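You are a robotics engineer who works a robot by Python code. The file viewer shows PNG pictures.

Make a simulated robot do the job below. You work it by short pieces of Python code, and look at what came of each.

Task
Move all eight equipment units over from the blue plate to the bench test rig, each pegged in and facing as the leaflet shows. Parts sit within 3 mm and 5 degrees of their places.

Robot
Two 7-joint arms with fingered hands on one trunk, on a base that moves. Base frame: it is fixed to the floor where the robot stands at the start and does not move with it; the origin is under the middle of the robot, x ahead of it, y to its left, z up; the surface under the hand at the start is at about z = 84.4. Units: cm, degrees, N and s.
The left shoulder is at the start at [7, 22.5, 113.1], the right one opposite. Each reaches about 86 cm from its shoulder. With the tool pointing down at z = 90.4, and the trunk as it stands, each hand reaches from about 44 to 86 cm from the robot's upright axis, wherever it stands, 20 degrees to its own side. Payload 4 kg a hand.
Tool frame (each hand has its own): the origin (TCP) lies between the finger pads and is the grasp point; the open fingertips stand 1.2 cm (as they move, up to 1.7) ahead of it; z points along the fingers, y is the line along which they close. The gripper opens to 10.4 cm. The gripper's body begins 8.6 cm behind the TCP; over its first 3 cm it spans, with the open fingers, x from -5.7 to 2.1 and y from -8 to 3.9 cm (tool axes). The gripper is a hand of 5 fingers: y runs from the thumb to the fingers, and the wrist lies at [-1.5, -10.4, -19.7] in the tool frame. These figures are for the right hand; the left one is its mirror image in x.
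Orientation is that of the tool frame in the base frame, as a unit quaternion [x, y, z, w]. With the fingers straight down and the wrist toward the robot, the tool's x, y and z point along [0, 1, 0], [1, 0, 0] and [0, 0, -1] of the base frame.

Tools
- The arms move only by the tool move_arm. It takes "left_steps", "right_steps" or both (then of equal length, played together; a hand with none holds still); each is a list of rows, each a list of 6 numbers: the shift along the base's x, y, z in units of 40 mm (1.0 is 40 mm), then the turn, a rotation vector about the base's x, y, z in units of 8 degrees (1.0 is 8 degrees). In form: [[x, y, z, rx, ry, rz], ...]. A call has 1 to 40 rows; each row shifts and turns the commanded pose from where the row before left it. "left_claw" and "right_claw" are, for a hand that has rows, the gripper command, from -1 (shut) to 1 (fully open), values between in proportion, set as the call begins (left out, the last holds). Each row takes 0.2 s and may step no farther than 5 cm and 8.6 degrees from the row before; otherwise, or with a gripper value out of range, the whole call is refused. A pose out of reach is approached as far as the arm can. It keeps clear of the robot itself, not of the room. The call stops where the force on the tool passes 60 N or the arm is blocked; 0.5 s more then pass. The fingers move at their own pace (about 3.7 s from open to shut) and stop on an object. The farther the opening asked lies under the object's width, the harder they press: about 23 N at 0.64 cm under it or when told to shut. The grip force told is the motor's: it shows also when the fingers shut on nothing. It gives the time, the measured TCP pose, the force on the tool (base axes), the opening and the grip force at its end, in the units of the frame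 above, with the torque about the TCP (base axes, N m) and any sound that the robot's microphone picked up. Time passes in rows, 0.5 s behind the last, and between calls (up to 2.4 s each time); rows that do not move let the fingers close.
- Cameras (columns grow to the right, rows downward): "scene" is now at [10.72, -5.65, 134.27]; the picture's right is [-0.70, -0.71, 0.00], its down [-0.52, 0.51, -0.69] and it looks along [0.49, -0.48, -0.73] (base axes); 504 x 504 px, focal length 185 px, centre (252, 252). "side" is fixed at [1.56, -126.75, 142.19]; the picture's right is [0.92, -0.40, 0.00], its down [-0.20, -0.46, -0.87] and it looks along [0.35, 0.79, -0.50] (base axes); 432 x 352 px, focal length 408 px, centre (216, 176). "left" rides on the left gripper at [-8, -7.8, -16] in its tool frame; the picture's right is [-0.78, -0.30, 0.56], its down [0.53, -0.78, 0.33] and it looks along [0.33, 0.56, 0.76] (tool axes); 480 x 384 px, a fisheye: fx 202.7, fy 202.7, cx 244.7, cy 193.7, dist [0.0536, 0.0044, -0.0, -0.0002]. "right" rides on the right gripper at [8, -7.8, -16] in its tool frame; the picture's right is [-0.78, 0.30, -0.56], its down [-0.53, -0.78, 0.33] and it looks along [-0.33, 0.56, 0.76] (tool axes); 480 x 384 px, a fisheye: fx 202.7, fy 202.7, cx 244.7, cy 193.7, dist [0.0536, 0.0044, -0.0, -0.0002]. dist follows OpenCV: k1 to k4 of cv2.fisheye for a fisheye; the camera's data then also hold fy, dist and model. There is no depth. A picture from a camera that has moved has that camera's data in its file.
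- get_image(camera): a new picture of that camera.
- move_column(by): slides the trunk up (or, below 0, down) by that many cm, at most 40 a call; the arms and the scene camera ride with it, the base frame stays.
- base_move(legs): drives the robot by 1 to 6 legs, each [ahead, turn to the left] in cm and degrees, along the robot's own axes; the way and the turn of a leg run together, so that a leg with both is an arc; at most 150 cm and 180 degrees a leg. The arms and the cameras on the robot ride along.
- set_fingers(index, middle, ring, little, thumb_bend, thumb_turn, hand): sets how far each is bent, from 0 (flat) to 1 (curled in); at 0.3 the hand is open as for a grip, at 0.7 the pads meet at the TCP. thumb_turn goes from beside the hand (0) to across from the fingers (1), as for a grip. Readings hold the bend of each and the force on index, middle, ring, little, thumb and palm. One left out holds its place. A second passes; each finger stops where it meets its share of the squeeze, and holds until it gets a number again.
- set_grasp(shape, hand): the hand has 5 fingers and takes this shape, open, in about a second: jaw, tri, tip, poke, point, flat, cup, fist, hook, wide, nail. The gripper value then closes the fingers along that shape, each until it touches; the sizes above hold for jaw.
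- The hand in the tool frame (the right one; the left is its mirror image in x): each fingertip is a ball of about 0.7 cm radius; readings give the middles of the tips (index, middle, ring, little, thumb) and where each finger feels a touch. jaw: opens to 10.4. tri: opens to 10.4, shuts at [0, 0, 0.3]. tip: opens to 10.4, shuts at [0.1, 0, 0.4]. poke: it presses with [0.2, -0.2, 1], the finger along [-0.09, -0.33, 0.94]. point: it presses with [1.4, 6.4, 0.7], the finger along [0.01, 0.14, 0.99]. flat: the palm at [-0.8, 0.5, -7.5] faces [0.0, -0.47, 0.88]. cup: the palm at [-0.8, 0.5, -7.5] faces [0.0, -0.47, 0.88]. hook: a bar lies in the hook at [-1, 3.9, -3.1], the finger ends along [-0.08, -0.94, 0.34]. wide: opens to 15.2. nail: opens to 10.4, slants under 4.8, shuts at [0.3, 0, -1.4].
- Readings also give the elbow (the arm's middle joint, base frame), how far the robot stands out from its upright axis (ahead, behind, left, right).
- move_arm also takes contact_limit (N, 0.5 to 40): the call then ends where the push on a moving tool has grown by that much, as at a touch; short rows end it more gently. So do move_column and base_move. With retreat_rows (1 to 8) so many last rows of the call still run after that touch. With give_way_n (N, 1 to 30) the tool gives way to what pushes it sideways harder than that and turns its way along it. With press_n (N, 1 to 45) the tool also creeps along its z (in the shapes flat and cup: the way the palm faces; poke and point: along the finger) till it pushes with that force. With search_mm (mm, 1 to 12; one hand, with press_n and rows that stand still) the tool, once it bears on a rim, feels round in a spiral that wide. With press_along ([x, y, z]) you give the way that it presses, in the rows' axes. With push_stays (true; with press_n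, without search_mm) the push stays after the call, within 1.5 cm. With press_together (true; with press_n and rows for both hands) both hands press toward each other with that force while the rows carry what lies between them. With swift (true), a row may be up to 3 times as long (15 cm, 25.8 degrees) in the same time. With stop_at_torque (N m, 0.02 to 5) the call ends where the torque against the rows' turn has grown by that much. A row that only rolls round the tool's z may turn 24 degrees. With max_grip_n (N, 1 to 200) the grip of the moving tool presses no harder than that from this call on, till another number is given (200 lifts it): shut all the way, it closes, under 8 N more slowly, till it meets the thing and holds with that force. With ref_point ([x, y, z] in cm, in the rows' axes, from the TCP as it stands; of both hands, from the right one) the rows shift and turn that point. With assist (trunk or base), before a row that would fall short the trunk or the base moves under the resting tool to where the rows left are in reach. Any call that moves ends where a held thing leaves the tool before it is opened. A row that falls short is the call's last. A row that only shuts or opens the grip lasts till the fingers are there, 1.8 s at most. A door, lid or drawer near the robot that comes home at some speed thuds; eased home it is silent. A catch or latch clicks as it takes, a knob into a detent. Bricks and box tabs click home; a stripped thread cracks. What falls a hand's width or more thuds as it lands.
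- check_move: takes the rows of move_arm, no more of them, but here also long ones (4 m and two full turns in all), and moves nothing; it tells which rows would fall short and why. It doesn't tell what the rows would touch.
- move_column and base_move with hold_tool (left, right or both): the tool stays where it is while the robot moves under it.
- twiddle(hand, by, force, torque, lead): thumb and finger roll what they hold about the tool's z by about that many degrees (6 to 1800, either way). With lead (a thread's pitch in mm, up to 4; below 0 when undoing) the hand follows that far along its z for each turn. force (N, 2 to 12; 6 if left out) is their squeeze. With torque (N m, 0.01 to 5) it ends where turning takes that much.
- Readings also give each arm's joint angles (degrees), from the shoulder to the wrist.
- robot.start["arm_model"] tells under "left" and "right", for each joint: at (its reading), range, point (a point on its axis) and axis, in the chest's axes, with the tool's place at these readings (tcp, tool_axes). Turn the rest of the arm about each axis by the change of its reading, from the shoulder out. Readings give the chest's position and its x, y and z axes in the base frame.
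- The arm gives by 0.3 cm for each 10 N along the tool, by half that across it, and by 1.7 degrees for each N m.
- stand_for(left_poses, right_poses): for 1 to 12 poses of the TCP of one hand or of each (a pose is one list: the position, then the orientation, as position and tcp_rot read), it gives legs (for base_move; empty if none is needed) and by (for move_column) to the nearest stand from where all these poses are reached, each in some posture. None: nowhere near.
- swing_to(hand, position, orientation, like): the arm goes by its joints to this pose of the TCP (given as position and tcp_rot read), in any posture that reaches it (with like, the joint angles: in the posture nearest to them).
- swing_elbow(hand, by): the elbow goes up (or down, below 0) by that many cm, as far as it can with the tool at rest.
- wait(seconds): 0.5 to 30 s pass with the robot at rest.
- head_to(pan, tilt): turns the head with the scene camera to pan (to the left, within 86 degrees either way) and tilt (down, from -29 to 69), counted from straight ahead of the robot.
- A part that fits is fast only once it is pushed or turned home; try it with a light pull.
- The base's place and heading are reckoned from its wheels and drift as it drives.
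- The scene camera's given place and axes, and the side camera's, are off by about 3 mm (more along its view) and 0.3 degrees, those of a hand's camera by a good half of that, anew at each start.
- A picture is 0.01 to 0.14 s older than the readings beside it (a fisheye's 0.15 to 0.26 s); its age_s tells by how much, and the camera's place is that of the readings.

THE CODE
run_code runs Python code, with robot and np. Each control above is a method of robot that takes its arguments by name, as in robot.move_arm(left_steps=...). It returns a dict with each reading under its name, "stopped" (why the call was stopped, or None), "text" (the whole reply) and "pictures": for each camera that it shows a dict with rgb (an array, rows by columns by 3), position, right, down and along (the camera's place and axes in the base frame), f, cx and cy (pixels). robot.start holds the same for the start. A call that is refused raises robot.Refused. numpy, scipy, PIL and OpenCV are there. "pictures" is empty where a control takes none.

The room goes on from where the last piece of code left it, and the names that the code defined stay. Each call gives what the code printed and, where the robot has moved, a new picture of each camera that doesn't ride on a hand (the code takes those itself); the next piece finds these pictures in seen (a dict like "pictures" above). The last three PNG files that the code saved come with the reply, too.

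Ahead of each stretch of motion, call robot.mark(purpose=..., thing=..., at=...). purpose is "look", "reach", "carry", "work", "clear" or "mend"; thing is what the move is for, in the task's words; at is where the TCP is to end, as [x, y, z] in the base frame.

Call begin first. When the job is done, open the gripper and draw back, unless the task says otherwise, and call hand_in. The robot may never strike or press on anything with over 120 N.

Request:
begin()

```text
The code runs in /workdir/runs/start0.
clock: 0.0
left_position: [60.94, -3.42, 113.62]
left_tcp_rot: [0.707, 0.707, -0.001, -0.001]
left_wrist_force: [-0.5, 0.1, 0.5]
left_moment: [0.0, -0.05, -0.01]
left_gripper_width: 10.35
left_grip_force: 0.1
left_shape: jaw
left_bend: [0.3, 0.3, 0.3, 0.3, 0.3, 0.97]
left_finger forces: [0.0, 0.0, 0.1, 0.0, 0.0, 0.0]
left_fingertips: [[-0.63, 5.8, 0.26], [1.13, 5.97, 0.3], [2.85, 5.99, -0.05], [4.31, 5.66, -1.93], [-0.01, -5.92, 0.19]]
left_joint angles: [86.1, -5.1, -41.6, 72.9, 29.8, -112.7, 45.5]
left_elbow: [40.03, 17.99, 112.54]
right_position: [41.66, -44.8, 108.56]
right_tcp_rot: [0.707, 0.707, 0.0, 0.0]
right_wrist_force: [0.5, -0.1, 0.0]
right_moment: [-0.01, 0.02, -0.02]
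right_gripper_width: 10.37
right_grip_force: 0.2
right_shape: jaw
right_bend: [0.3, 0.3, 0.3, 0.3, 0.3, 0.97]
right_finger forces: [0.0, 0.0, 0.0, 0.1, 0.1, 0.1]
right_fingertips: [[0.68, 5.76, 0.36], [-1.08, 5.89, 0.38], [-2.85, 5.85, 0.0], [-4.31, 5.68, -1.91], [-0.03, -5.81, 0.25]]
right_joint angles: [11.7, 77.4, 29.2, 116.5, 81.2, -98.0, 20.1]
right_elbow: [9.96, -54.99, 107.35]
trunk travel left (down, up): [-62.6, 31.4]
robot x, y, heading: [0.07, -0.12, 0.1]
stands out: [68.6, 27.0, 30.8, 61.9]
chest position: [0.04, -0.01, 113.05]
chest axes: [[1.0, 0.0, -0.0002], [0.0, 1.0, 0.0002], [0.0002, -0.0002, 1.0]]
head pan, tilt: [-44.7, 46.6]
at 0 s; pictures: scene, side
```

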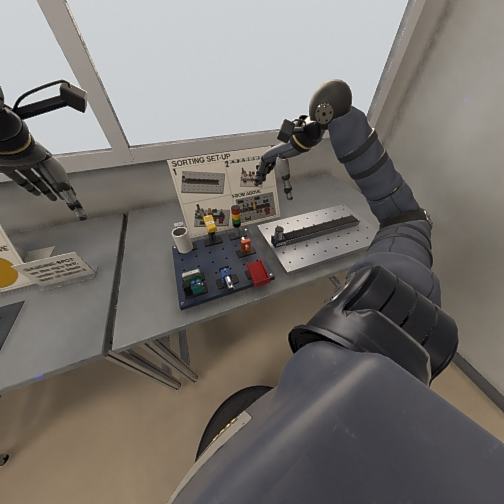

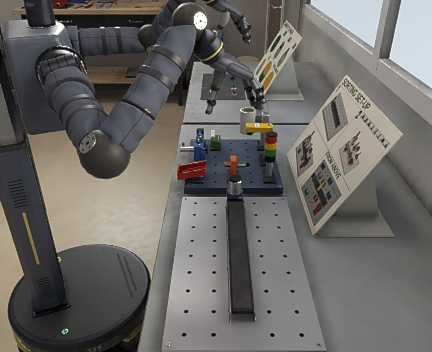

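```python
import cv2
from PIL import Image
print(robot.start.keys())
print(robot.start.get('arm_model'))
def save(rgb,name,scale=1,box=None):
    im=Image.fromarray(np.asarray(rgb).astype(np.uint8))
    if box: im=im.crop(box)
    im=im.resize((int(im.width*scale),int(im.height*scale)),Image.LANCZOS)
    im.save(name)
P={}
for c in ['scene','side','right','left']:
    r=robot.get_image(camera=c)
    P[c]=r['pictures'][c]
    print(c,{k:v for k,v in P[c].items() if k!='rgb'})
save(P['right']['rgb'],'r.png',2.5)
save(P['left']['rgb'],'l.png',2.5)
save(P['scene']['rgb'],'s.png',5,(150,130,390,320))
```

```text
dict_keys(['stopped', 'text', 'clock', 'left_position', 'left_tcp_rot', 'left_wrist_force', 'left_moment', 'left_gripper_width', 'left_grip_force', 'left_shape', 'left_bend', 'left_finger forces', 'left_fingertips', 'left_joint angles', 'left_elbow', 'right_position', 'right_tcp_rot', 'right_wrist_force', 'right_moment', 'right_gripper_width', 'right_grip_force', 'right_shape', 'right_bend', 'right_finger forces', 'right_fingertips', 'right_joint angles', 'right_elbow', 'trunk travel left (down, up)', 'robot x, y, heading', 'stands out', 'chest position', 'chest axes', 'head pan, tilt', 'pictures', 'arm_model'])
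{'left': {'at': [86.14, -5.06, -41.6, 72.86, 29.84, -112.7, 45.52], 'range': [[-66.0, 170.0], [-23.0, 147.0], [-147.0, 147.0], [2.0, 144.0], [-164.0, 164.0], [-115.0, 115.0], [-172.0, 172.0]], 'point': [[6.98, 15.53, 0.0], [6.98, 22.53, 0.0], [16.82, 21.65, -0.66], [39.76, 18.29, -0.7], [44.49, 11.99, 5.64], [50.5, -1.88, 20.34], [53.81, -1.88, 15.94]], 'axis': [[0.0, -1.0, 0.0002], [0.0671, 0.0002, 0.9977], [-0.9939, 0.0882, 0.0668], [-0.1104, -0.745, -0.6579], [-0.285, 0.6578, -0.6971], [-0.5695, -0.7012, -0.4289], [-0.6013, -0.0003, 0.799]], 'slides': [False, False, False, False, False, False, False], 'tcp': [60.93, -3.38, 0.61], 'tool_axes': [[-0.0008, 1.0, -0.0002], [1.0, 0.0008, -0.0006], [-0.0006, -0.0002, -1.0]]}, 'right': {'at': [11.66, 77.4, 29.24, 116.54, 81.23, -98.02, 20.12], 'range': [[-66.0, 170.0], [-23.0, 147.0], [-147.0, 147.0], [2.0, 144.0], [-164.0, 164.0], [-115.0, 115.0], [-172.0, 172.0]], 'point': [[6.98, -15.47, 0.01], [6.98, -22.47, 0.01], [7.42, -32.14, -2.1], [9.95, -54.89, -5.75], [17.24, -53.35, 1.1], [31.12, -46.17, 15.25], [34.43, -46.17, 10.86]], 'axis': [[0.0, -1.0, 0.0002], [-0.9793, 0.0, -0.2023], [0.0442, -0.9759, -0.2135], [-0.6507, -0.1903, 0.7351], [0.6585, 0.3408, 0.671], [0.2746, -0.9389, 0.2074], [0.6019, -0.0003, -0.7985]], 'slides': [False, False, False, False, False, False, False], 'tcp': [41.57, -44.68, -4.47], 'tool_axes': [[0.0001, 1.0, -0.0003], [1.0, -0.0001, 0.0001], [0.0001, -0.0003, -1.0]]}}
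scene {'position': array([ 10.72,  -5.65, 134.27]), 'right': array([-0.7032, -0.711 ,  0.    ]), 'down': array([-0.5165,  0.5109, -0.6872]), 'along': array([ 0.4886, -0.4832, -0.7265]), 'f': 185.3, 'cx': 252.0, 'cy': 252.0, 'age_s': 0.1}
side {'position': array([   1.56, -126.75,  142.19]), 'right': array([ 0.9161, -0.401 ,  0.    ]), 'down': array([-0.2008, -0.4588, -0.8656]), 'along': array([ 0.3471,  0.7929, -0.5008]), 'f': 407.9, 'cx': 216.0, 'cy': 176.0, 'age_s': 0.099}
right {'position': array([ 33.83, -36.81, 124.3 ]), 'right': array([ 0.2987, -0.7754,  0.5564]), 'down': array([-0.7768, -0.5362, -0.3303]), 'along': array([ 0.5544, -0.3336, -0.7625]), 'f': 202.7, 'cx': 244.7, 'cy': 193.7, 'fy': 202.7, 'dist': array([ 0.0536,  0.0044, -0.    , -0.0002]), 'model': 'fisheye', 'age_s': 0.185}
left {'position': array([ 53.08, -11.46, 129.67]), 'right': array([-0.2946, -0.7768, -0.5565]), 'down': array([-0.7779,  0.5332, -0.3326]), 'along': array([ 0.5551,  0.3349, -0.7614]), 'f': 202.7, 'cx': 244.7, 'cy': 193.7, 'fy': 202.7, 'dist': array([ 0.0536,  0.0044, -0.    , -0.0002]), 'model': 'fisheye', 'age_s': 0.223}
at 0 s; pictures: r.png, l.png, s.png
```

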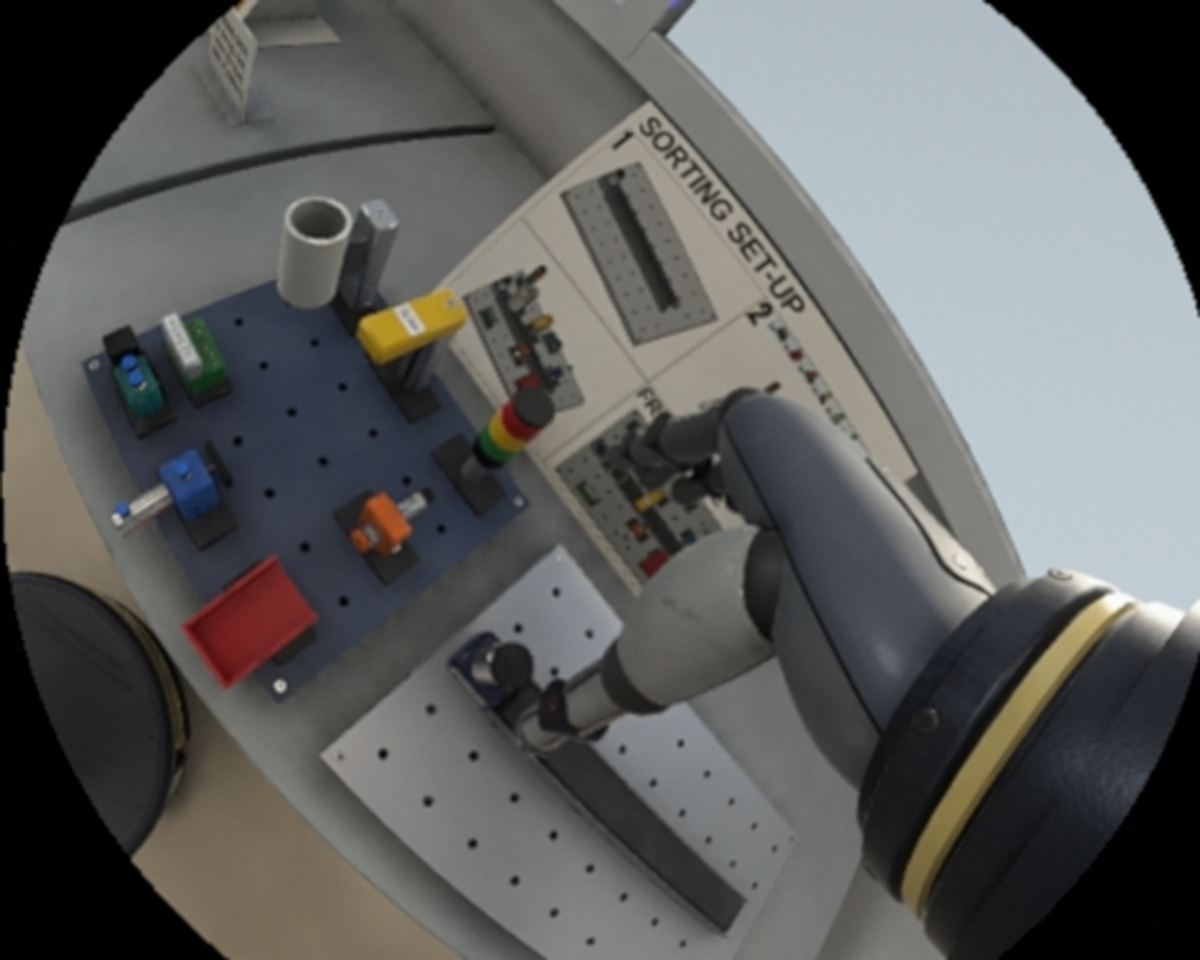

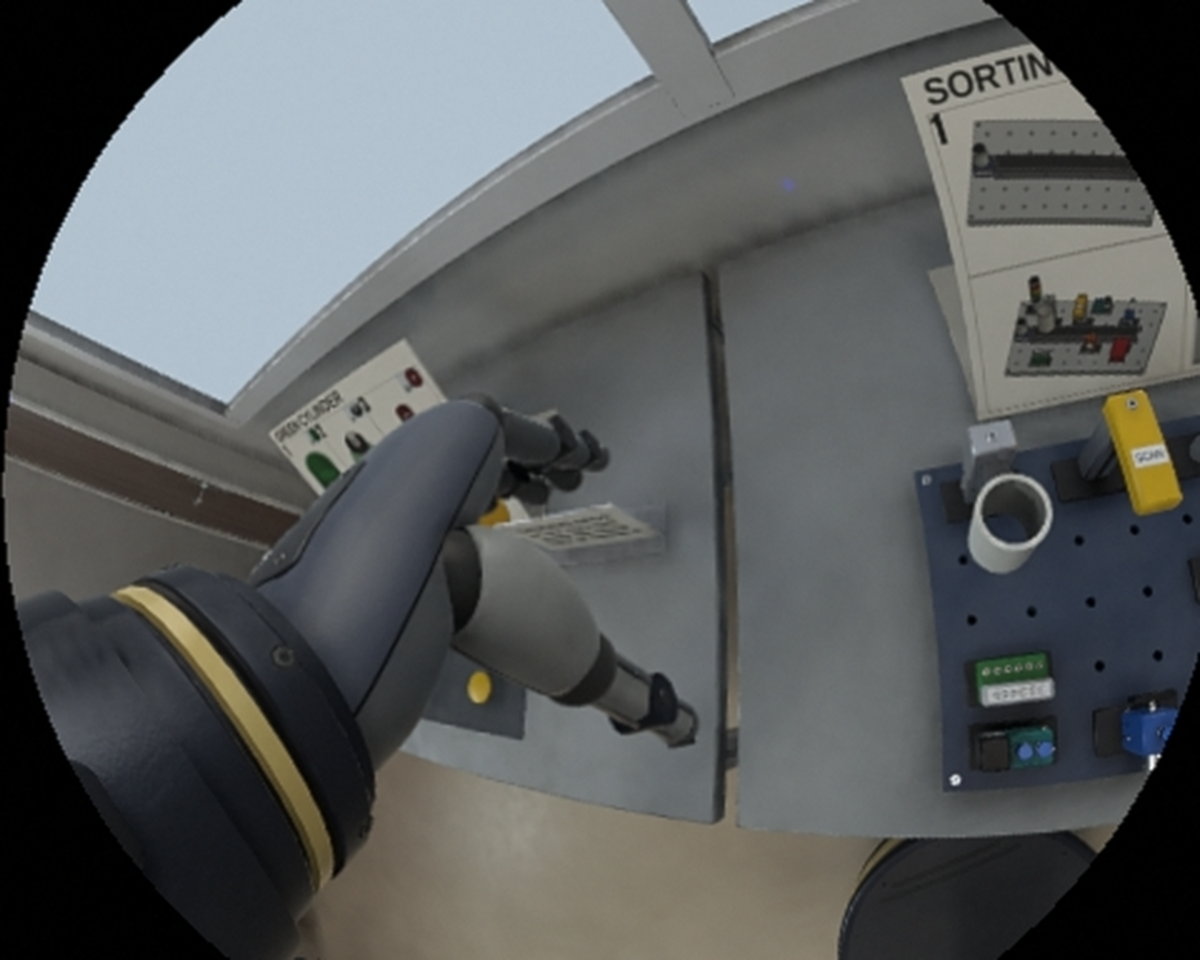

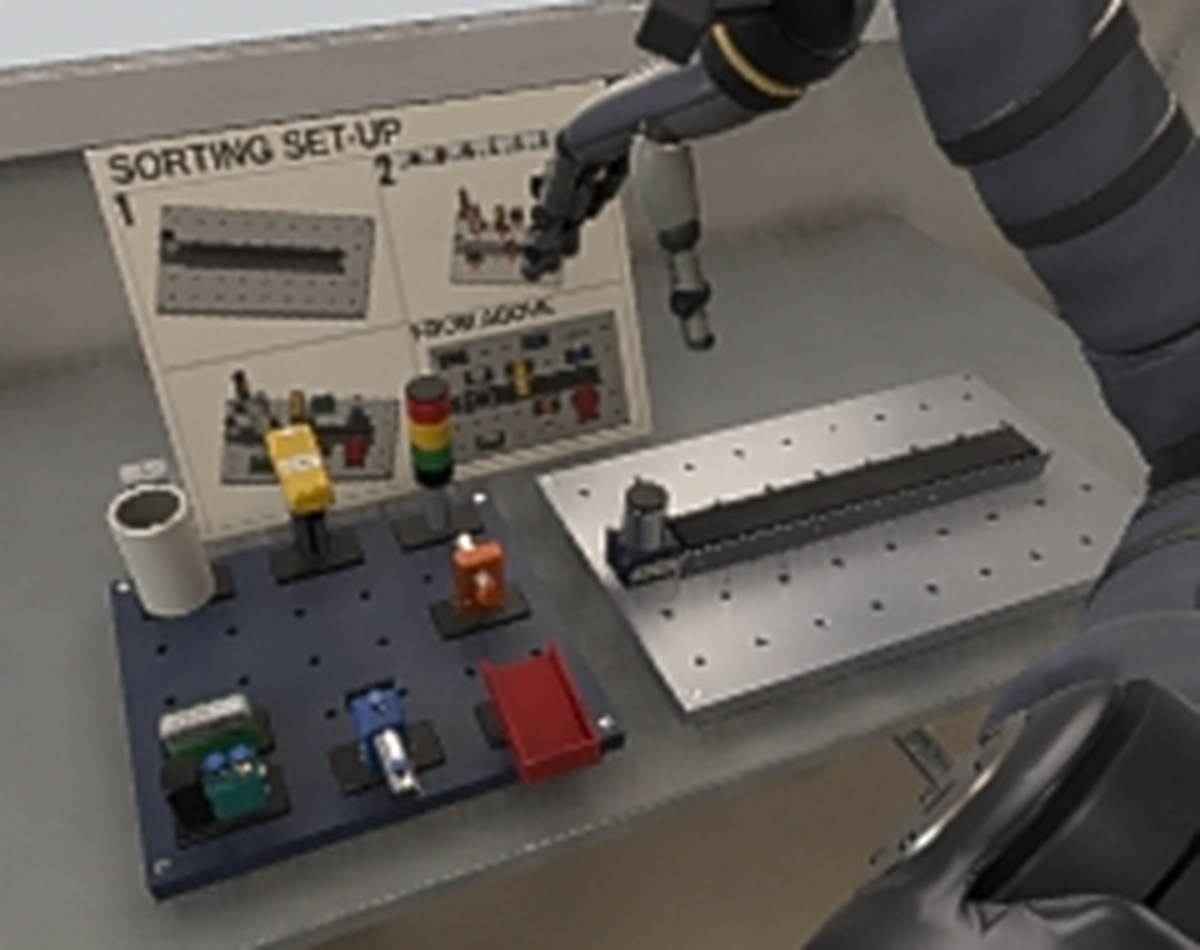

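```python
from scipy.spatial.transform import Rotation as Rot
def grab(c,n=6):
    ps=[robot.get_image(camera=c)['pictures'][c] for _ in range(n)]
    p=dict(ps[-1]); p['rgb']=np.mean([np.asarray(q['rgb'],float) for q in ps],axis=0)
    return p
def proj(p,X):
    X=np.asarray(X,float); d=X-np.asarray(p['position'])
    x=d@np.asarray(p['right']); y=d@np.asarray(p['down']); z=d@np.asarray(p['along'])
    if p.get('model')=='fisheye':
        r=np.hypot(x,y); th=np.arctan2(r,z); k=p['dist']
        td=th*(1+k[0]*th**2+k[1]*th**4+k[2]*th**6+k[3]*th**8)
        s=td/np.maximum(r,1e-9)
        return np.stack([p['cx']+p['f']*x*s,p['cy']+p['f']*y*s],-1)
    return np.stack([p['cx']+p['f']*x/z,p['cy']+p['f']*y/z],-1)
def ray(p,uv):
    uv=np.asarray(uv,float); x=(uv[...,0]-p['cx'])/p['f']; y=(uv[...,1]-p['cy'])/p['f']
    if p.get('model')=='fisheye':
        td=np.hypot(x,y); th=td.copy(); k=p['dist']
        for _ in range(20):
            th=td/(1+k[0]*th**2+k[1]*th**4+k[2]*th**6+k[3]*th**8)
        s=np.sin(th)/np.maximum(td,1e-9); x,y,z=x*s,y*s,np.cos(th)
    else: z=np.ones_like(x)
    d=x[...,None]*np.asarray(p['right'])+y[...,None]*np.asarray(p['down'])+z[...,None]*np.asarray(p['along'])
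    return d/np.linalg.norm(d,axis=-1,keepdims=True)
def onz(p,uv,z):
    d=ray(p,uv); o=np.asarray(p['position']); t=(z-o[2])/d[...,2]
    return o+d*t[...,None]
def tri(obs):
    A=np.zeros((3,3)); b=np.zeros(3)
    for p,uv in obs:
        d=ray(p,uv); M=np.eye(3)-np.outer(d,d); A+=M; b+=M@np.asarray(p['position'])
    X=np.linalg.solve(A,b)
    return X,[np.round(proj(p,X)-np.asarray(uv),1) for p,uv in obs]
def sample(p,X,off=-0.5):
    uv=proj(p,X).astype(np.float32)+off
    return np.clip(cv2.remap(np.asarray(p['rgb'],np.float32),uv[...,0],uv[...,1],cv2.INTER_CUBIC),0,255)
def ortho(p,z,xr,yr,s=15,grid=5):
    # up = +x, left = +y
    xs=np.arange(xr[1],xr[0],-1/s); ys=np.arange(yr[1],yr[0],-1/s)
    Y,X=np.meshgrid(ys,xs); im=sample(p,np.stack([X,Y,np.full_like(X,z)],-1)).astype(np.uint8).copy()
    if grid:
        for x in np.arange(np.ceil(xr[0]/grid)*grid,xr[1],grid):
            v=int(round((xr[1]-x)*s)); cv2.line(im,(0,v),(12,v),(0,255,255),1); cv2.putText(im,'%g'%x,(14,v+4),0,0.4,(0,255,255),1)
        for y in np.arange(np.ceil(yr[0]/grid)*grid,yr[1],grid):
            u=int(round((yr[1]-y)*s)); cv2.line(im,(u,0),(u,12),(0,255,255),1); cv2.putText(im,'%g'%y,(u-12,24),0,0.4,(0,255,255),1)
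    return im
P0={c:grab(c,8) for c in ['scene','side','right','left']}
# rig corner near-left, triangulation
print(tri([(P0['right'],(383/2.5,754/2.5)),(P0['scene'],(150+700/5,130+661/5))]))
print(tri([(P0['right'],(556/2.5,592/2.5)),(P0['scene'],(150+584/5,130+492/5))]))
print(tri([(P0['right'],(94/2.5,364/2.5)),(P0['scene'],(150+164/5,130+866/5)),(P0['left'],(955/2.5,779/2.5))]))
print(tri([(P0['right'],(280/2.5,686/2.5)),(P0['scene'],(150+605/5,130+722/5))]))
save(P0['side']['rgb'],'side.png',4,(150,60,432,352))
save(ortho(P0['right'],85.8,(20,65),(-95,-10),15),'o1.png')
save(ortho(P0['scene'],85.8,(20,65),(-95,-10),15),'o2.png')
```

```text
(array([ 31.30613077, -44.97548604,  84.3303487 ]), [array([-0.1, -0.4]), array([ 0.2, -0. ])])
(array([ 49.6242079 , -52.96964122,  84.32185688]), [array([-0. , -0.2]), array([0.1, 0. ])])
(array([44.13060062, -9.70886797, 84.20855786]), [array([1. , 0.5]), array([-0.7, -0.1]), array([0.1, 1.1])])
(array([ 32.42717179, -36.17042686,  84.41289234]), [array([-0.1, -0.7]), array([0.4, 0. ])])
at 0 s; pictures: side.png, o1.png, o2.png
```

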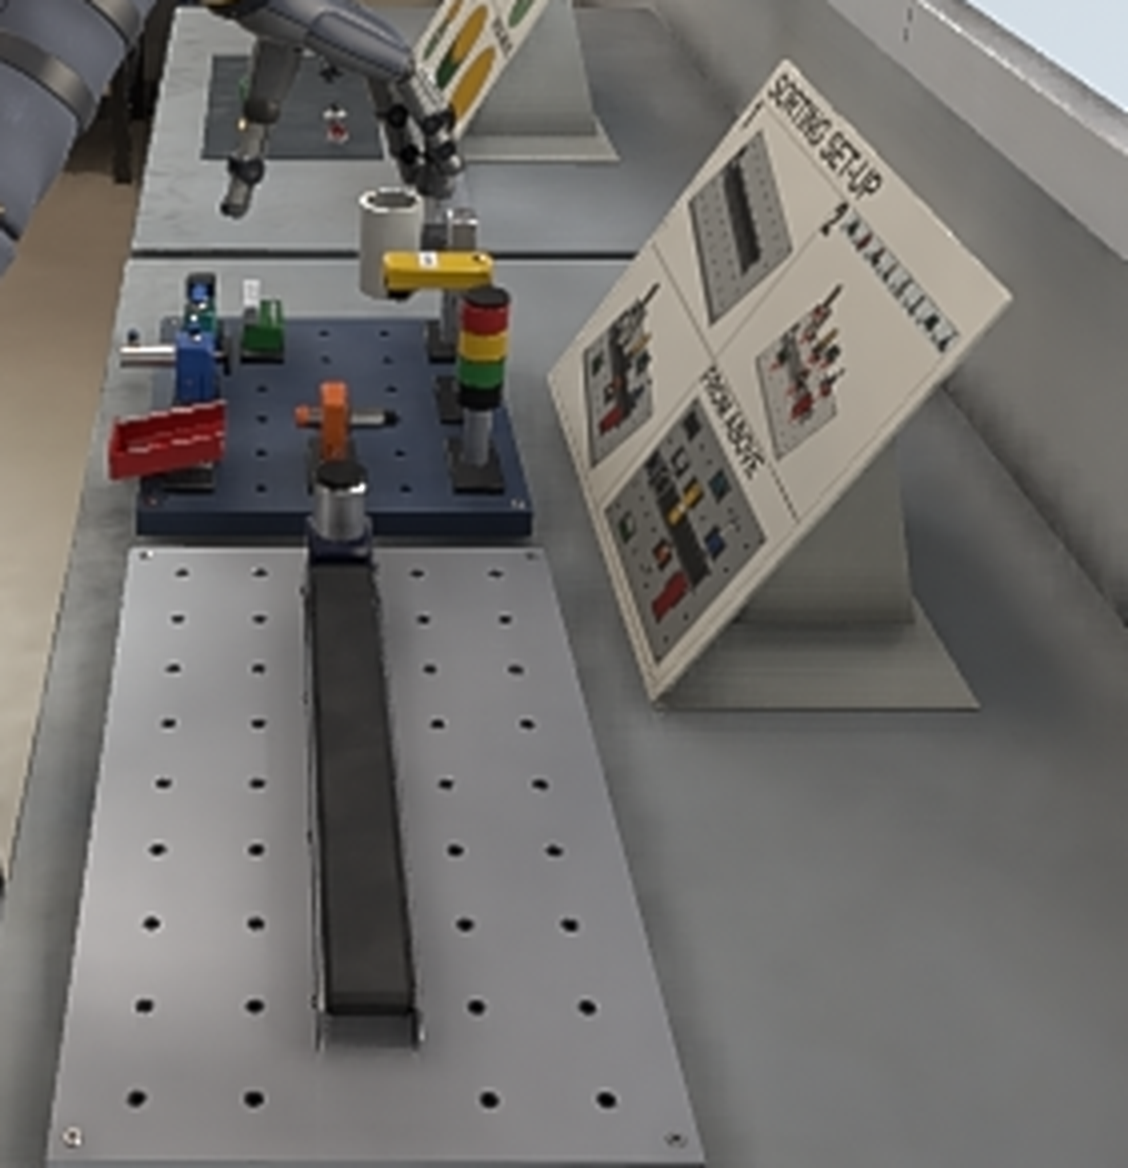

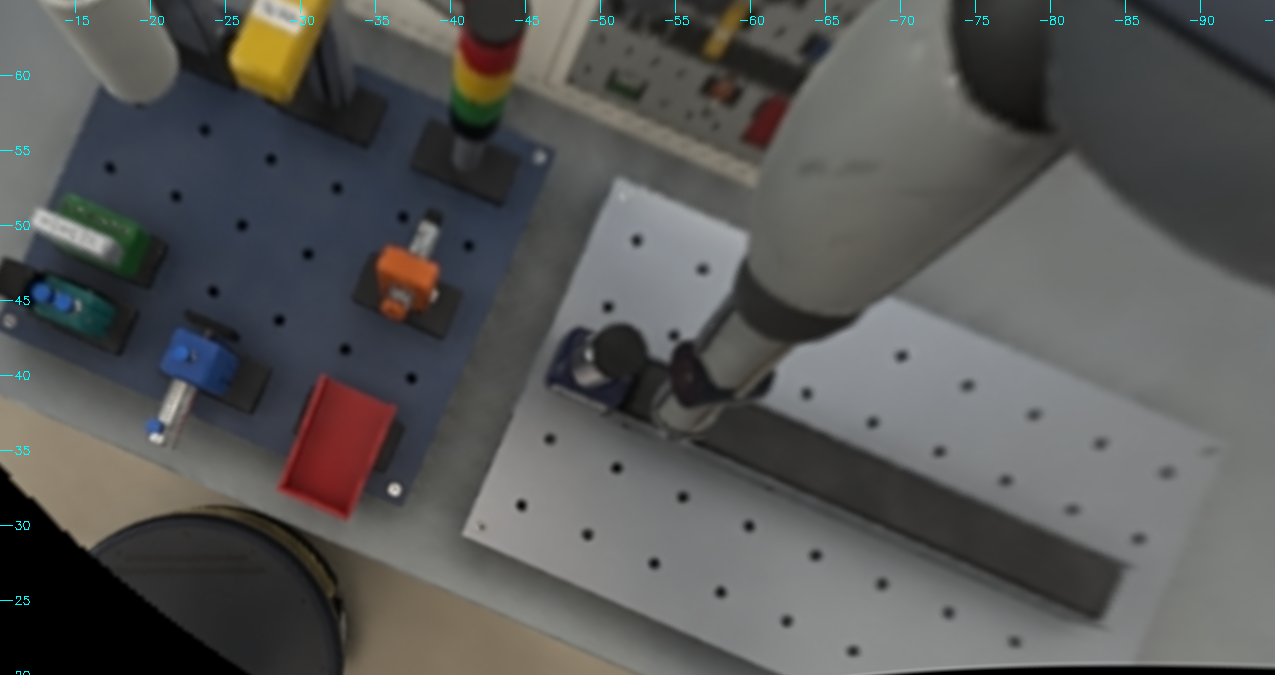

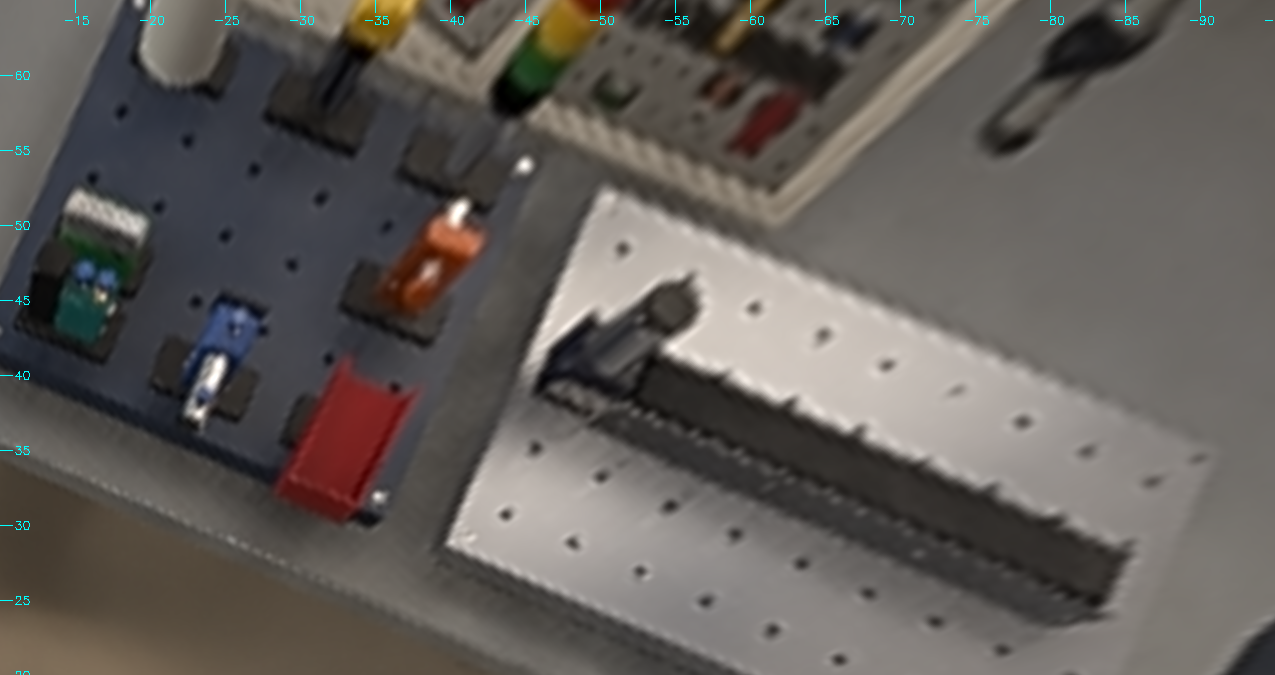

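```python
S=lambda u,v:(150+u/5,130+v/5); D=lambda u,v:(150+u/4,60+v/4); H=lambda u,v:(u/2.5,v/2.5)
TL,e=tri([(P0['scene'],S(85,152)),(P0['side'],D(783,60)),(P0['right'],H(648,101)),(P0['left'],H(902,79))]);print(TL,e)
TR,e=tri([(P0['scene'],S(617,77)),(P0['side'],D(1011,296))]);print(TR,e)
BR,e=tri([(P0['scene'],S(653,436)),(P0['side'],D(652,704))]);print(BR,e)
BL,e=tri([(P0['side'],D(548,374)),(P0['left'],H(977,419))]);print(BL,e)
def leaf(p,a0=0,a1=1,b0=0,b1=1,W=1200):
    ex=((TR-TL)+(BR-BL))/2; ey=((BL-TL)+(BR-TR))/2
    Hh=int(W*np.linalg.norm(ey)*(b1-b0)/np.linalg.norm(ex)/(a1-a0))
    A,B=np.meshgrid(np.linspace(a0,a1,W),np.linspace(b0,b1,Hh))
    O=(TL+TR+BL+BR)/4-ex/2-ey/2
    im=sample(p,O+A[...,None]*ex+B[...,None]*ey)
    return np.clip(im*1.4,0,255)
save(leaf(P0['side']),'a.png');save(leaf(P0['right']),'b.png');save(leaf(P0['scene']),'c.png')
```

```text
[ 83.62425069 -33.70537242 108.02774447] [array([-0. , -0.6]), array([-0.3, -0.1]), array([0.4, 0.8]), array([-0.8,  0.9])]
[ 65.97872971 -72.9900472  108.39732958] [array([-0.1, -0.2]), array([-0.2,  0.4])]
[ 52.82518521 -66.27387409  81.79919737] [array([-0.2, -0.3]), array([-0.5,  0.5])]
[ 70.03308049 -27.73174841  82.24628356] [array([-0.,  0.]), array([-0., -0.])]
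at 0 s; pictures: a.png, b.png, c.png
```

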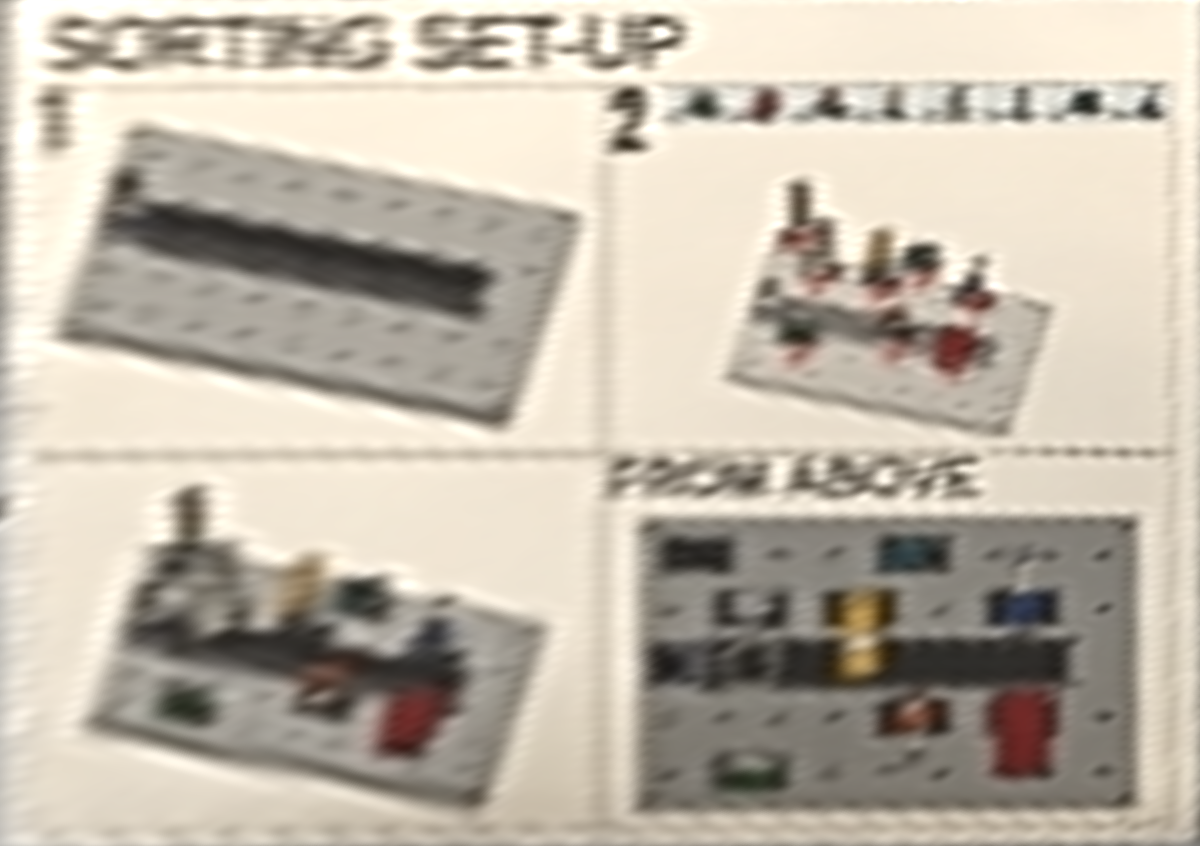

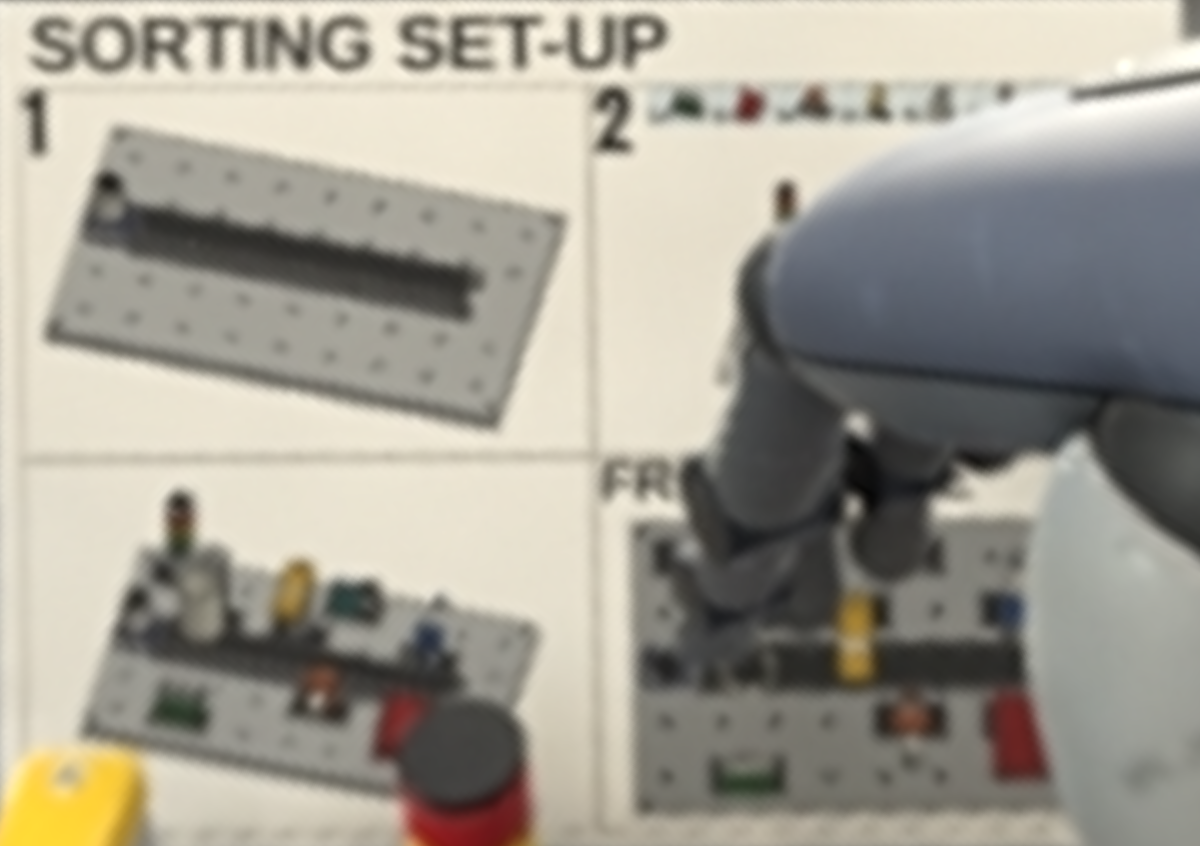

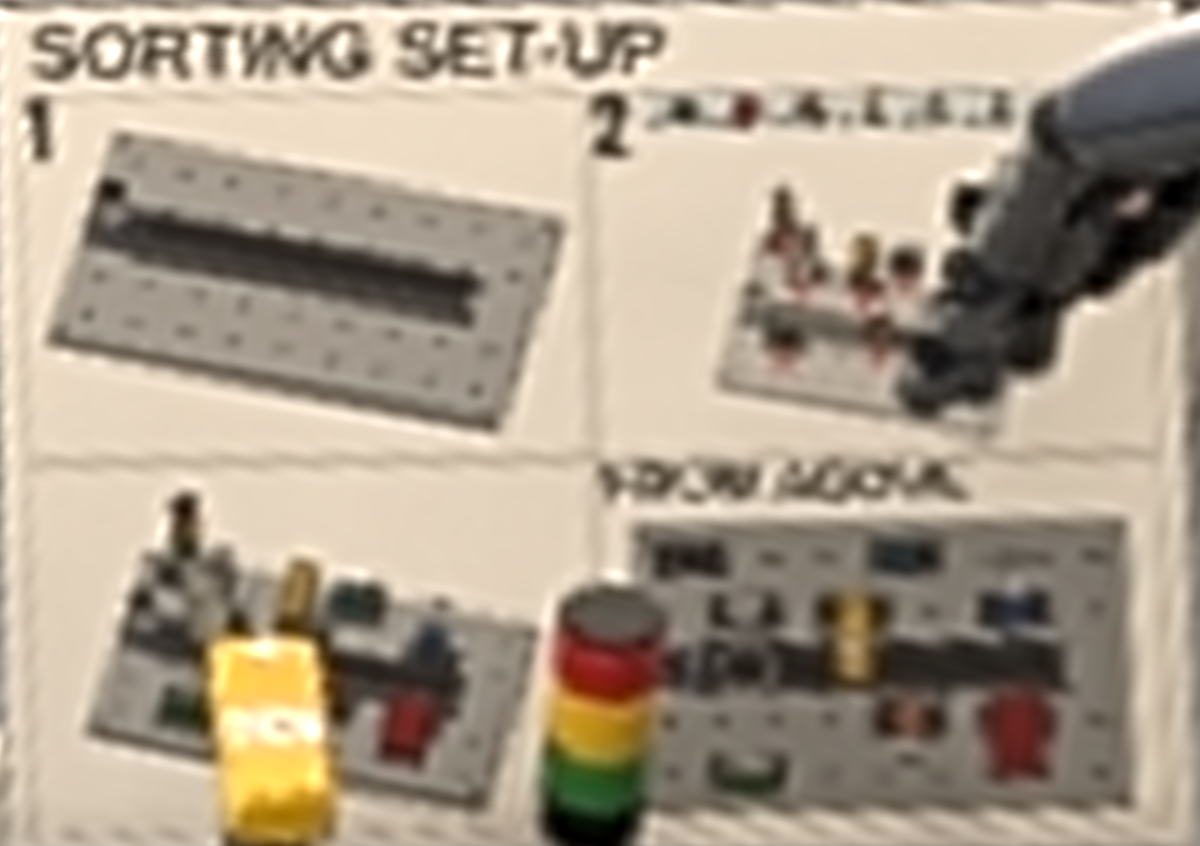

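```python
from scipy.optimize import least_squares
from scipy import ndimage as ndi
ZP=84.4
class Fr:
    def __init__(s,x,y,a,z=ZP):
        s.o=np.array([x,y,z]); s.a=a; c,n=np.cos(np.radians(a)),np.sin(np.radians(a))
        s.R=np.array([[n,c,0],[-c,n,0],[0,0,1.]])  # columns u (right), v (away), z
    def w(s,q): return s.o+np.asarray(q,float)@s.R.T
    def l(s,X): return (np.asarray(X,float)-s.o)@s.R
RIG=Fr(31.3,-44.98,-23.6)
def orth(p,F,ur,vr,h=0,s=20,grid=5,gain=1.3):
    us=np.arange(ur[0],ur[1],1/s); vs=np.arange(vr[1],vr[0],-1/s)
    U,V=np.meshgrid(us,vs); im=np.clip(sample(p,F.w(np.stack([U,V,np.full_like(U,h)],-1)))*gain,0,255).astype(np.uint8).copy()
    if grid:
        for u in np.arange(np.ceil(ur[0]/grid)*grid,ur[1],grid):
            a=int(round((u-ur[0])*s)); cv2.putText(im,'%g'%u,(a-8,12),0,0.4,(0,255,255),1)
            for v in np.arange(np.ceil(vr[0]/grid)*grid,vr[1],grid):
                b=int(round((vr[1]-v)*s)); cv2.circle(im,(a,b),1,(0,255,0),-1); cv2.putText(im,'%g'%v,(0,b+4),0,0.4,(0,255,255),1)
    return im
ims=[orth(P0[c],RIG,(-42,45),(-6,25),0,15) for c in ['right','left','side','scene']]
save(np.vstack(ims[:2]),'a.png');save(np.vstack(ims[2:]),'b.png')
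```

```text
at 0 s; pictures: a.png, b.png
```

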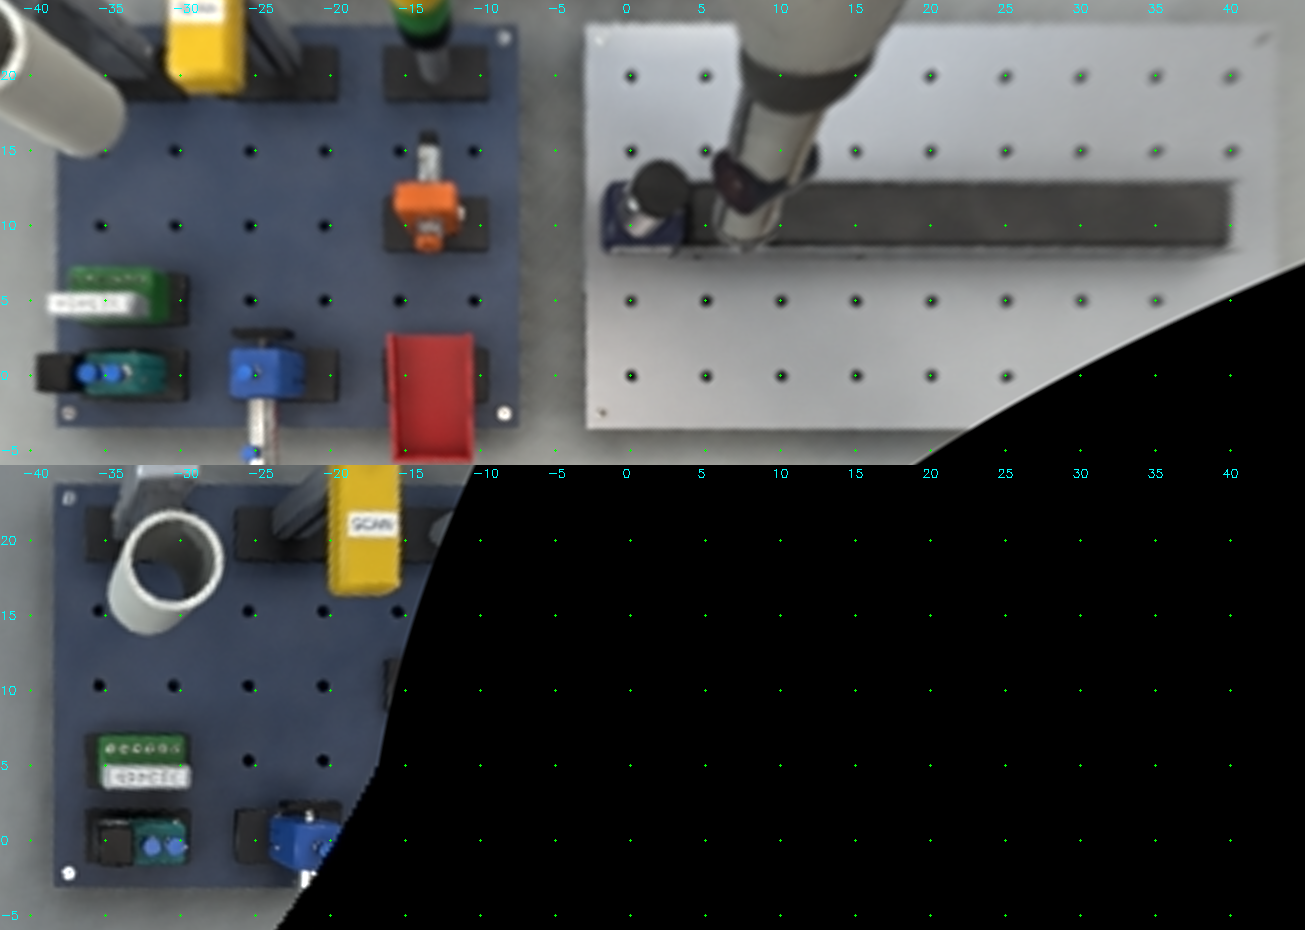

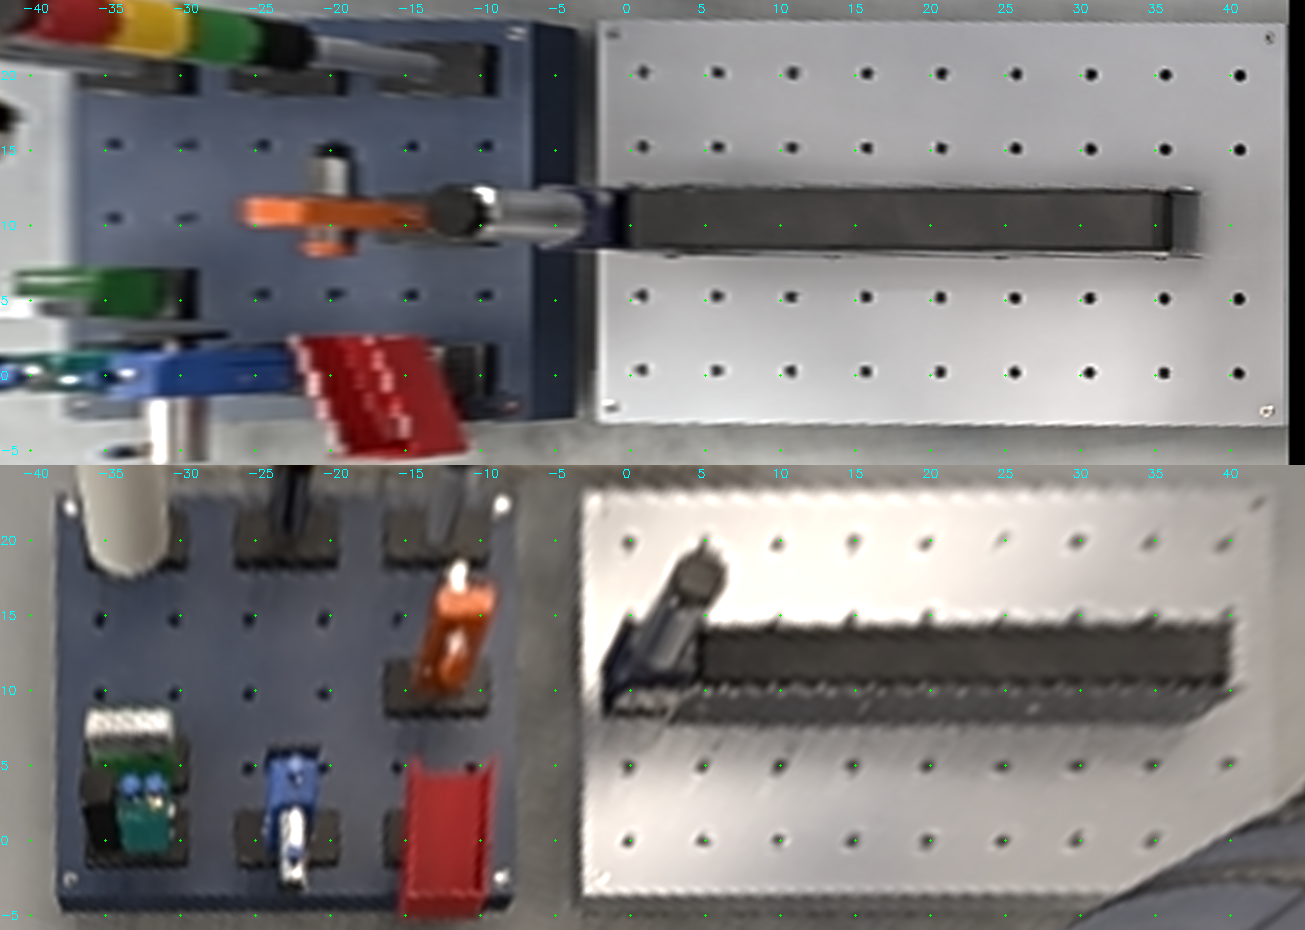

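```python
BU=np.array([-35.4,0.0,0.0])
def holes():
    L=[(('r',i,j),np.array([5.*i,5.*j,0])) for i in range(9) for j in (0,1,3,4)]
    L+=[(('b',i,j),BU+np.array([5.*i,5.*j,0])) for i in range(6) for j in range(5)]
    return L
def hpos(k): return np.array([5.*k[1],5.*k[2],0])+(BU if k[0]=='b' else 0)
def detect(p,F,rad=1.0,skip=()):
    out=[]; g=dict(p); g['rgb']=np.asarray(p['rgb'],np.float32).mean(2); Hh,W=g['rgb'].shape
    s=0.05; n=int((rad+1.0)/s); a=np.arange(-n,n+1)*s; U,V=np.meshgrid(a,a)
    for k,q in holes():
        if k in skip: continue
        c=proj(p,F.w(q))
        if not(6<c[0]<W-6 and 6<c[1]<Hh-6): continue
        if p.get('model')=='fisheye' and np.hypot(c[0]-p['cx'],c[1]-p['cy'])>236: continue
        im=sample(g,F.w(q+np.stack([U,V,0*U],-1)))
        dog=ndi.gaussian_filter(im,0.6/s)-ndi.gaussian_filter(im,0.2/s)
        dog[np.hypot(U,V)>rad]=-1e3
        i,j=np.unravel_index(np.argmax(dog),dog.shape); cu,cv=U[i,j],V[i,j]
        ok=True
        for it in range(3):
            r=np.hypot(U-cu,V-cv); ring=(r>0.7)&(r<0.95)
            A=np.stack([np.ones(ring.sum()),U[ring],V[ring]],1); co=np.linalg.lstsq(A,im[ring],rcond=None)[0]
            bg=co[0]+co[1]*U+co[2]*V; sd=np.std(im[ring]-bg[ring]); dk=(bg-im)*(r<0.7); pk=dk.max()
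            w=np.clip(dk-0.3*pk,0,None)
            if w.sum()<=0: ok=False;break
            cu,cv=(w*U).sum()/w.sum(),(w*V).sum()/w.sum()
        if not ok or pk<0.25*bg[i,j] or sd>0.11*pk or pk<10: continue
        area=(dk>0.5*pk).sum()*s*s
        if not(0.15<area<0.9): continue
        out.append((k,proj(p,F.w(q+np.array([cu,cv,0]))),(cu,cv),area))
    return out
def adj(p,x):
    q=dict(p); R=Rot.from_rotvec(np.radians(x[3:6])).as_matrix()
    q['position']=np.asarray(p['position'])+x[:3]
    M=np.stack([p['right'],p['down'],p['along']],1); u,_,vt=np.linalg.svd(M); M=R@u@vt
    q['right'],q['down'],q['along']=M.T
    return q
def refine(p,F,rad=1.0,sp=0.3,sr=0.3,skip=(),verbose=True):
    d=detect(p,F,rad,skip)
    X=F.w(np.array([hpos(k) for k,*_ in d])); uv=np.array([e[1] for e in d])
    f=lambda x:np.r_[(proj(adj(p,x),X)-uv).ravel()/0.15,x[:3]/sp,x[3:]/sr]
    x=least_squares(f,np.zeros(6)).x; x=least_squares(f,x,loss='soft_l1').x
    res=np.linalg.norm(proj(adj(p,x),X)-uv,axis=1)
    if verbose: print(len(d),'holes',np.round(x,3),'res med/max',np.round([np.median(res),res.max()],2))
    return adj(p,x),d
C0={};D0={}
for c in P0: C0[c],D0[c]=refine(P0[c],RIG,1.2)
def f(x):
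    r=[]
    for i,c in enumerate(P0):
        xx=x[4+6*i:10+6*i]; Rz=Rot.from_euler('z',x[3],degrees=True).as_matrix()
        X=RIG.w(np.array([(np.array([5.*k[1],5.*k[2],0]) if k[0]=='r' else x[:3]+Rz@np.array([5.*k[1],5.*k[2],0])) for k,*_ in D0[c]]))
        r+=[(proj(adj(P0[c],xx),X)-np.array([e[1] for e in D0[c]])).ravel()/0.15,xx/(0.17 if c in('left','right') else 0.35)]
    return np.concatenate(r)
x=least_squares(f,np.r_[BU,0,np.zeros(24)],loss='soft_l1').x; print(np.round(x[:4],3)); print(np.round(x[4:].reshape(4,6),2))
print([round(2*np.sqrt(e[3]/np.pi),2) for e in D0['right']])
```

```text
37 holes [-0.177 -0.059  0.27   0.111 -0.162 -0.07 ] res med/max [0.1  0.35]
46 holes [ 0.25   0.255  0.378 -0.038 -0.002  0.296] res med/max [0.05 0.31]
41 holes [-0.186  0.069 -0.078 -0.099 -0.341  0.044] res med/max [0.1  0.42]
8 holes [-0.26   0.119  0.188 -0.007  0.057  0.038] res med/max [0.07 0.12]
[-3.5497e+01  1.2000e-02 -3.1000e-02 -1.0000e-02]
[[-0.19  0.01  0.4   0.14 -0.11 -0.04]
 [ 0.24  0.25  0.35 -0.02 -0.01  0.29]
 [-0.11  0.06  0.03 -0.02 -0.23  0.05]
 [-0.19  0.16  0.15  0.04  0.08  0.01]]
[np.float64(0.66), np.float64(0.68), np.float64(0.66), np.float64(0.68), np.float64(0.7), np.float64(0.65), np.float64(0.72), np.float64(0.67), np.float64(0.67), np.float64(0.68), np.float64(0.66), np.float64(0.71), np.float64(0.72), np.float64(0.7), np.float64(0.72), np.float64(0.72), np.float64(0.7), np.float64(0.72), np.float64(0.73), np.float64(0.77), np.float64(0.74), np.float64(0.74), np.float64(0.78), np.float64(0.74), np.float64(0.79), np.float64(0.78), np.float64(0.81), np.float64(0.88), np.float64(0.66), np.float64(0.65), np.float64(0.7), np.float64(0.66), np.float64(0.67), np.float64(0.67), np.float64(0.66), np.float64(0.66), np.float64(0.66), np.float64(0.68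), np.float64(0.67), np.float64(0.66), np.float64(0.64)]
at 0 s; pictures: none, as the robot has not moved
```

```python
BU=np.array([-35.5,0,0.])
for c in P0: C0[c],D0[c]=refine(P0[c],RIG,1.2)
SRC={'valve':(-33,0),'term':(-33,5),'pusher':(-23,0),'chute':(-13,0),'sensor':(-13,10),'mag':(-33,20),'scan':(-23,20),'light':(-13,20)}
DST={'valve':(22.5,20,180),'term':(7.5,0,180),'pusher':(32.5,15,180),'chute':(32.5,5,0),'sensor':(22.5,5,180),'mag':(7.5,15,0),'scan':(17.5,15,0),'light':(2.5,20,0)}
def vcam(p,X,half=8,N=400,up=(0,0,1)):
    o=np.asarray(p['position']); a=np.asarray(X)-o; dist=np.linalg.norm(a); a=a/dist
    r=np.cross(a,up); r/=np.linalg.norm(r); d=np.cross(a,r)
    q=dict(position=o,right=r,down=d,along=a,f=N/2*dist/half,cx=N/2,cy=N/2)
    U,V=np.meshgrid(np.arange(N)+.5,np.arange(N)+.5)
    q['rgb']=(255*(sample(p,o+ray(q,np.stack([U,V],-1))*50)/255)**0.7).astype(np.uint8).copy()
    return q
def row(name,h,half=7,N=400,cams=('right','left','side','scene')):
    return np.hstack([vcam(C0[c],RIG.w([*SRC[name],h]),half,N)['rgb'] for c in cams])
save(np.vstack([row('valve',2,5),row('term',2,5),row('pusher',3,6)]),'a.png')
save(np.vstack([row('chute',2),row('sensor',3,6),row('light',7,9)]),'b.png')
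save(np.vstack([row('mag',7,10),row('scan',7,10)]),'c.png')
```

```text
37 holes [-0.198  0.009  0.419  0.152 -0.121 -0.046] res med/max [0.1  0.38]
46 holes [ 0.244  0.219  0.308  0.01  -0.02   0.3  ] res med/max [0.06 0.25]
41 holes [-0.15   0.058  0.039 -0.009 -0.285  0.057] res med/max [0.08 0.2 ]
8 holes [-0.229  0.187  0.199  0.024  0.046  0.039] res med/max [0.07 0.12]
at 0 s; pictures: a.png, b.png, c.png
```

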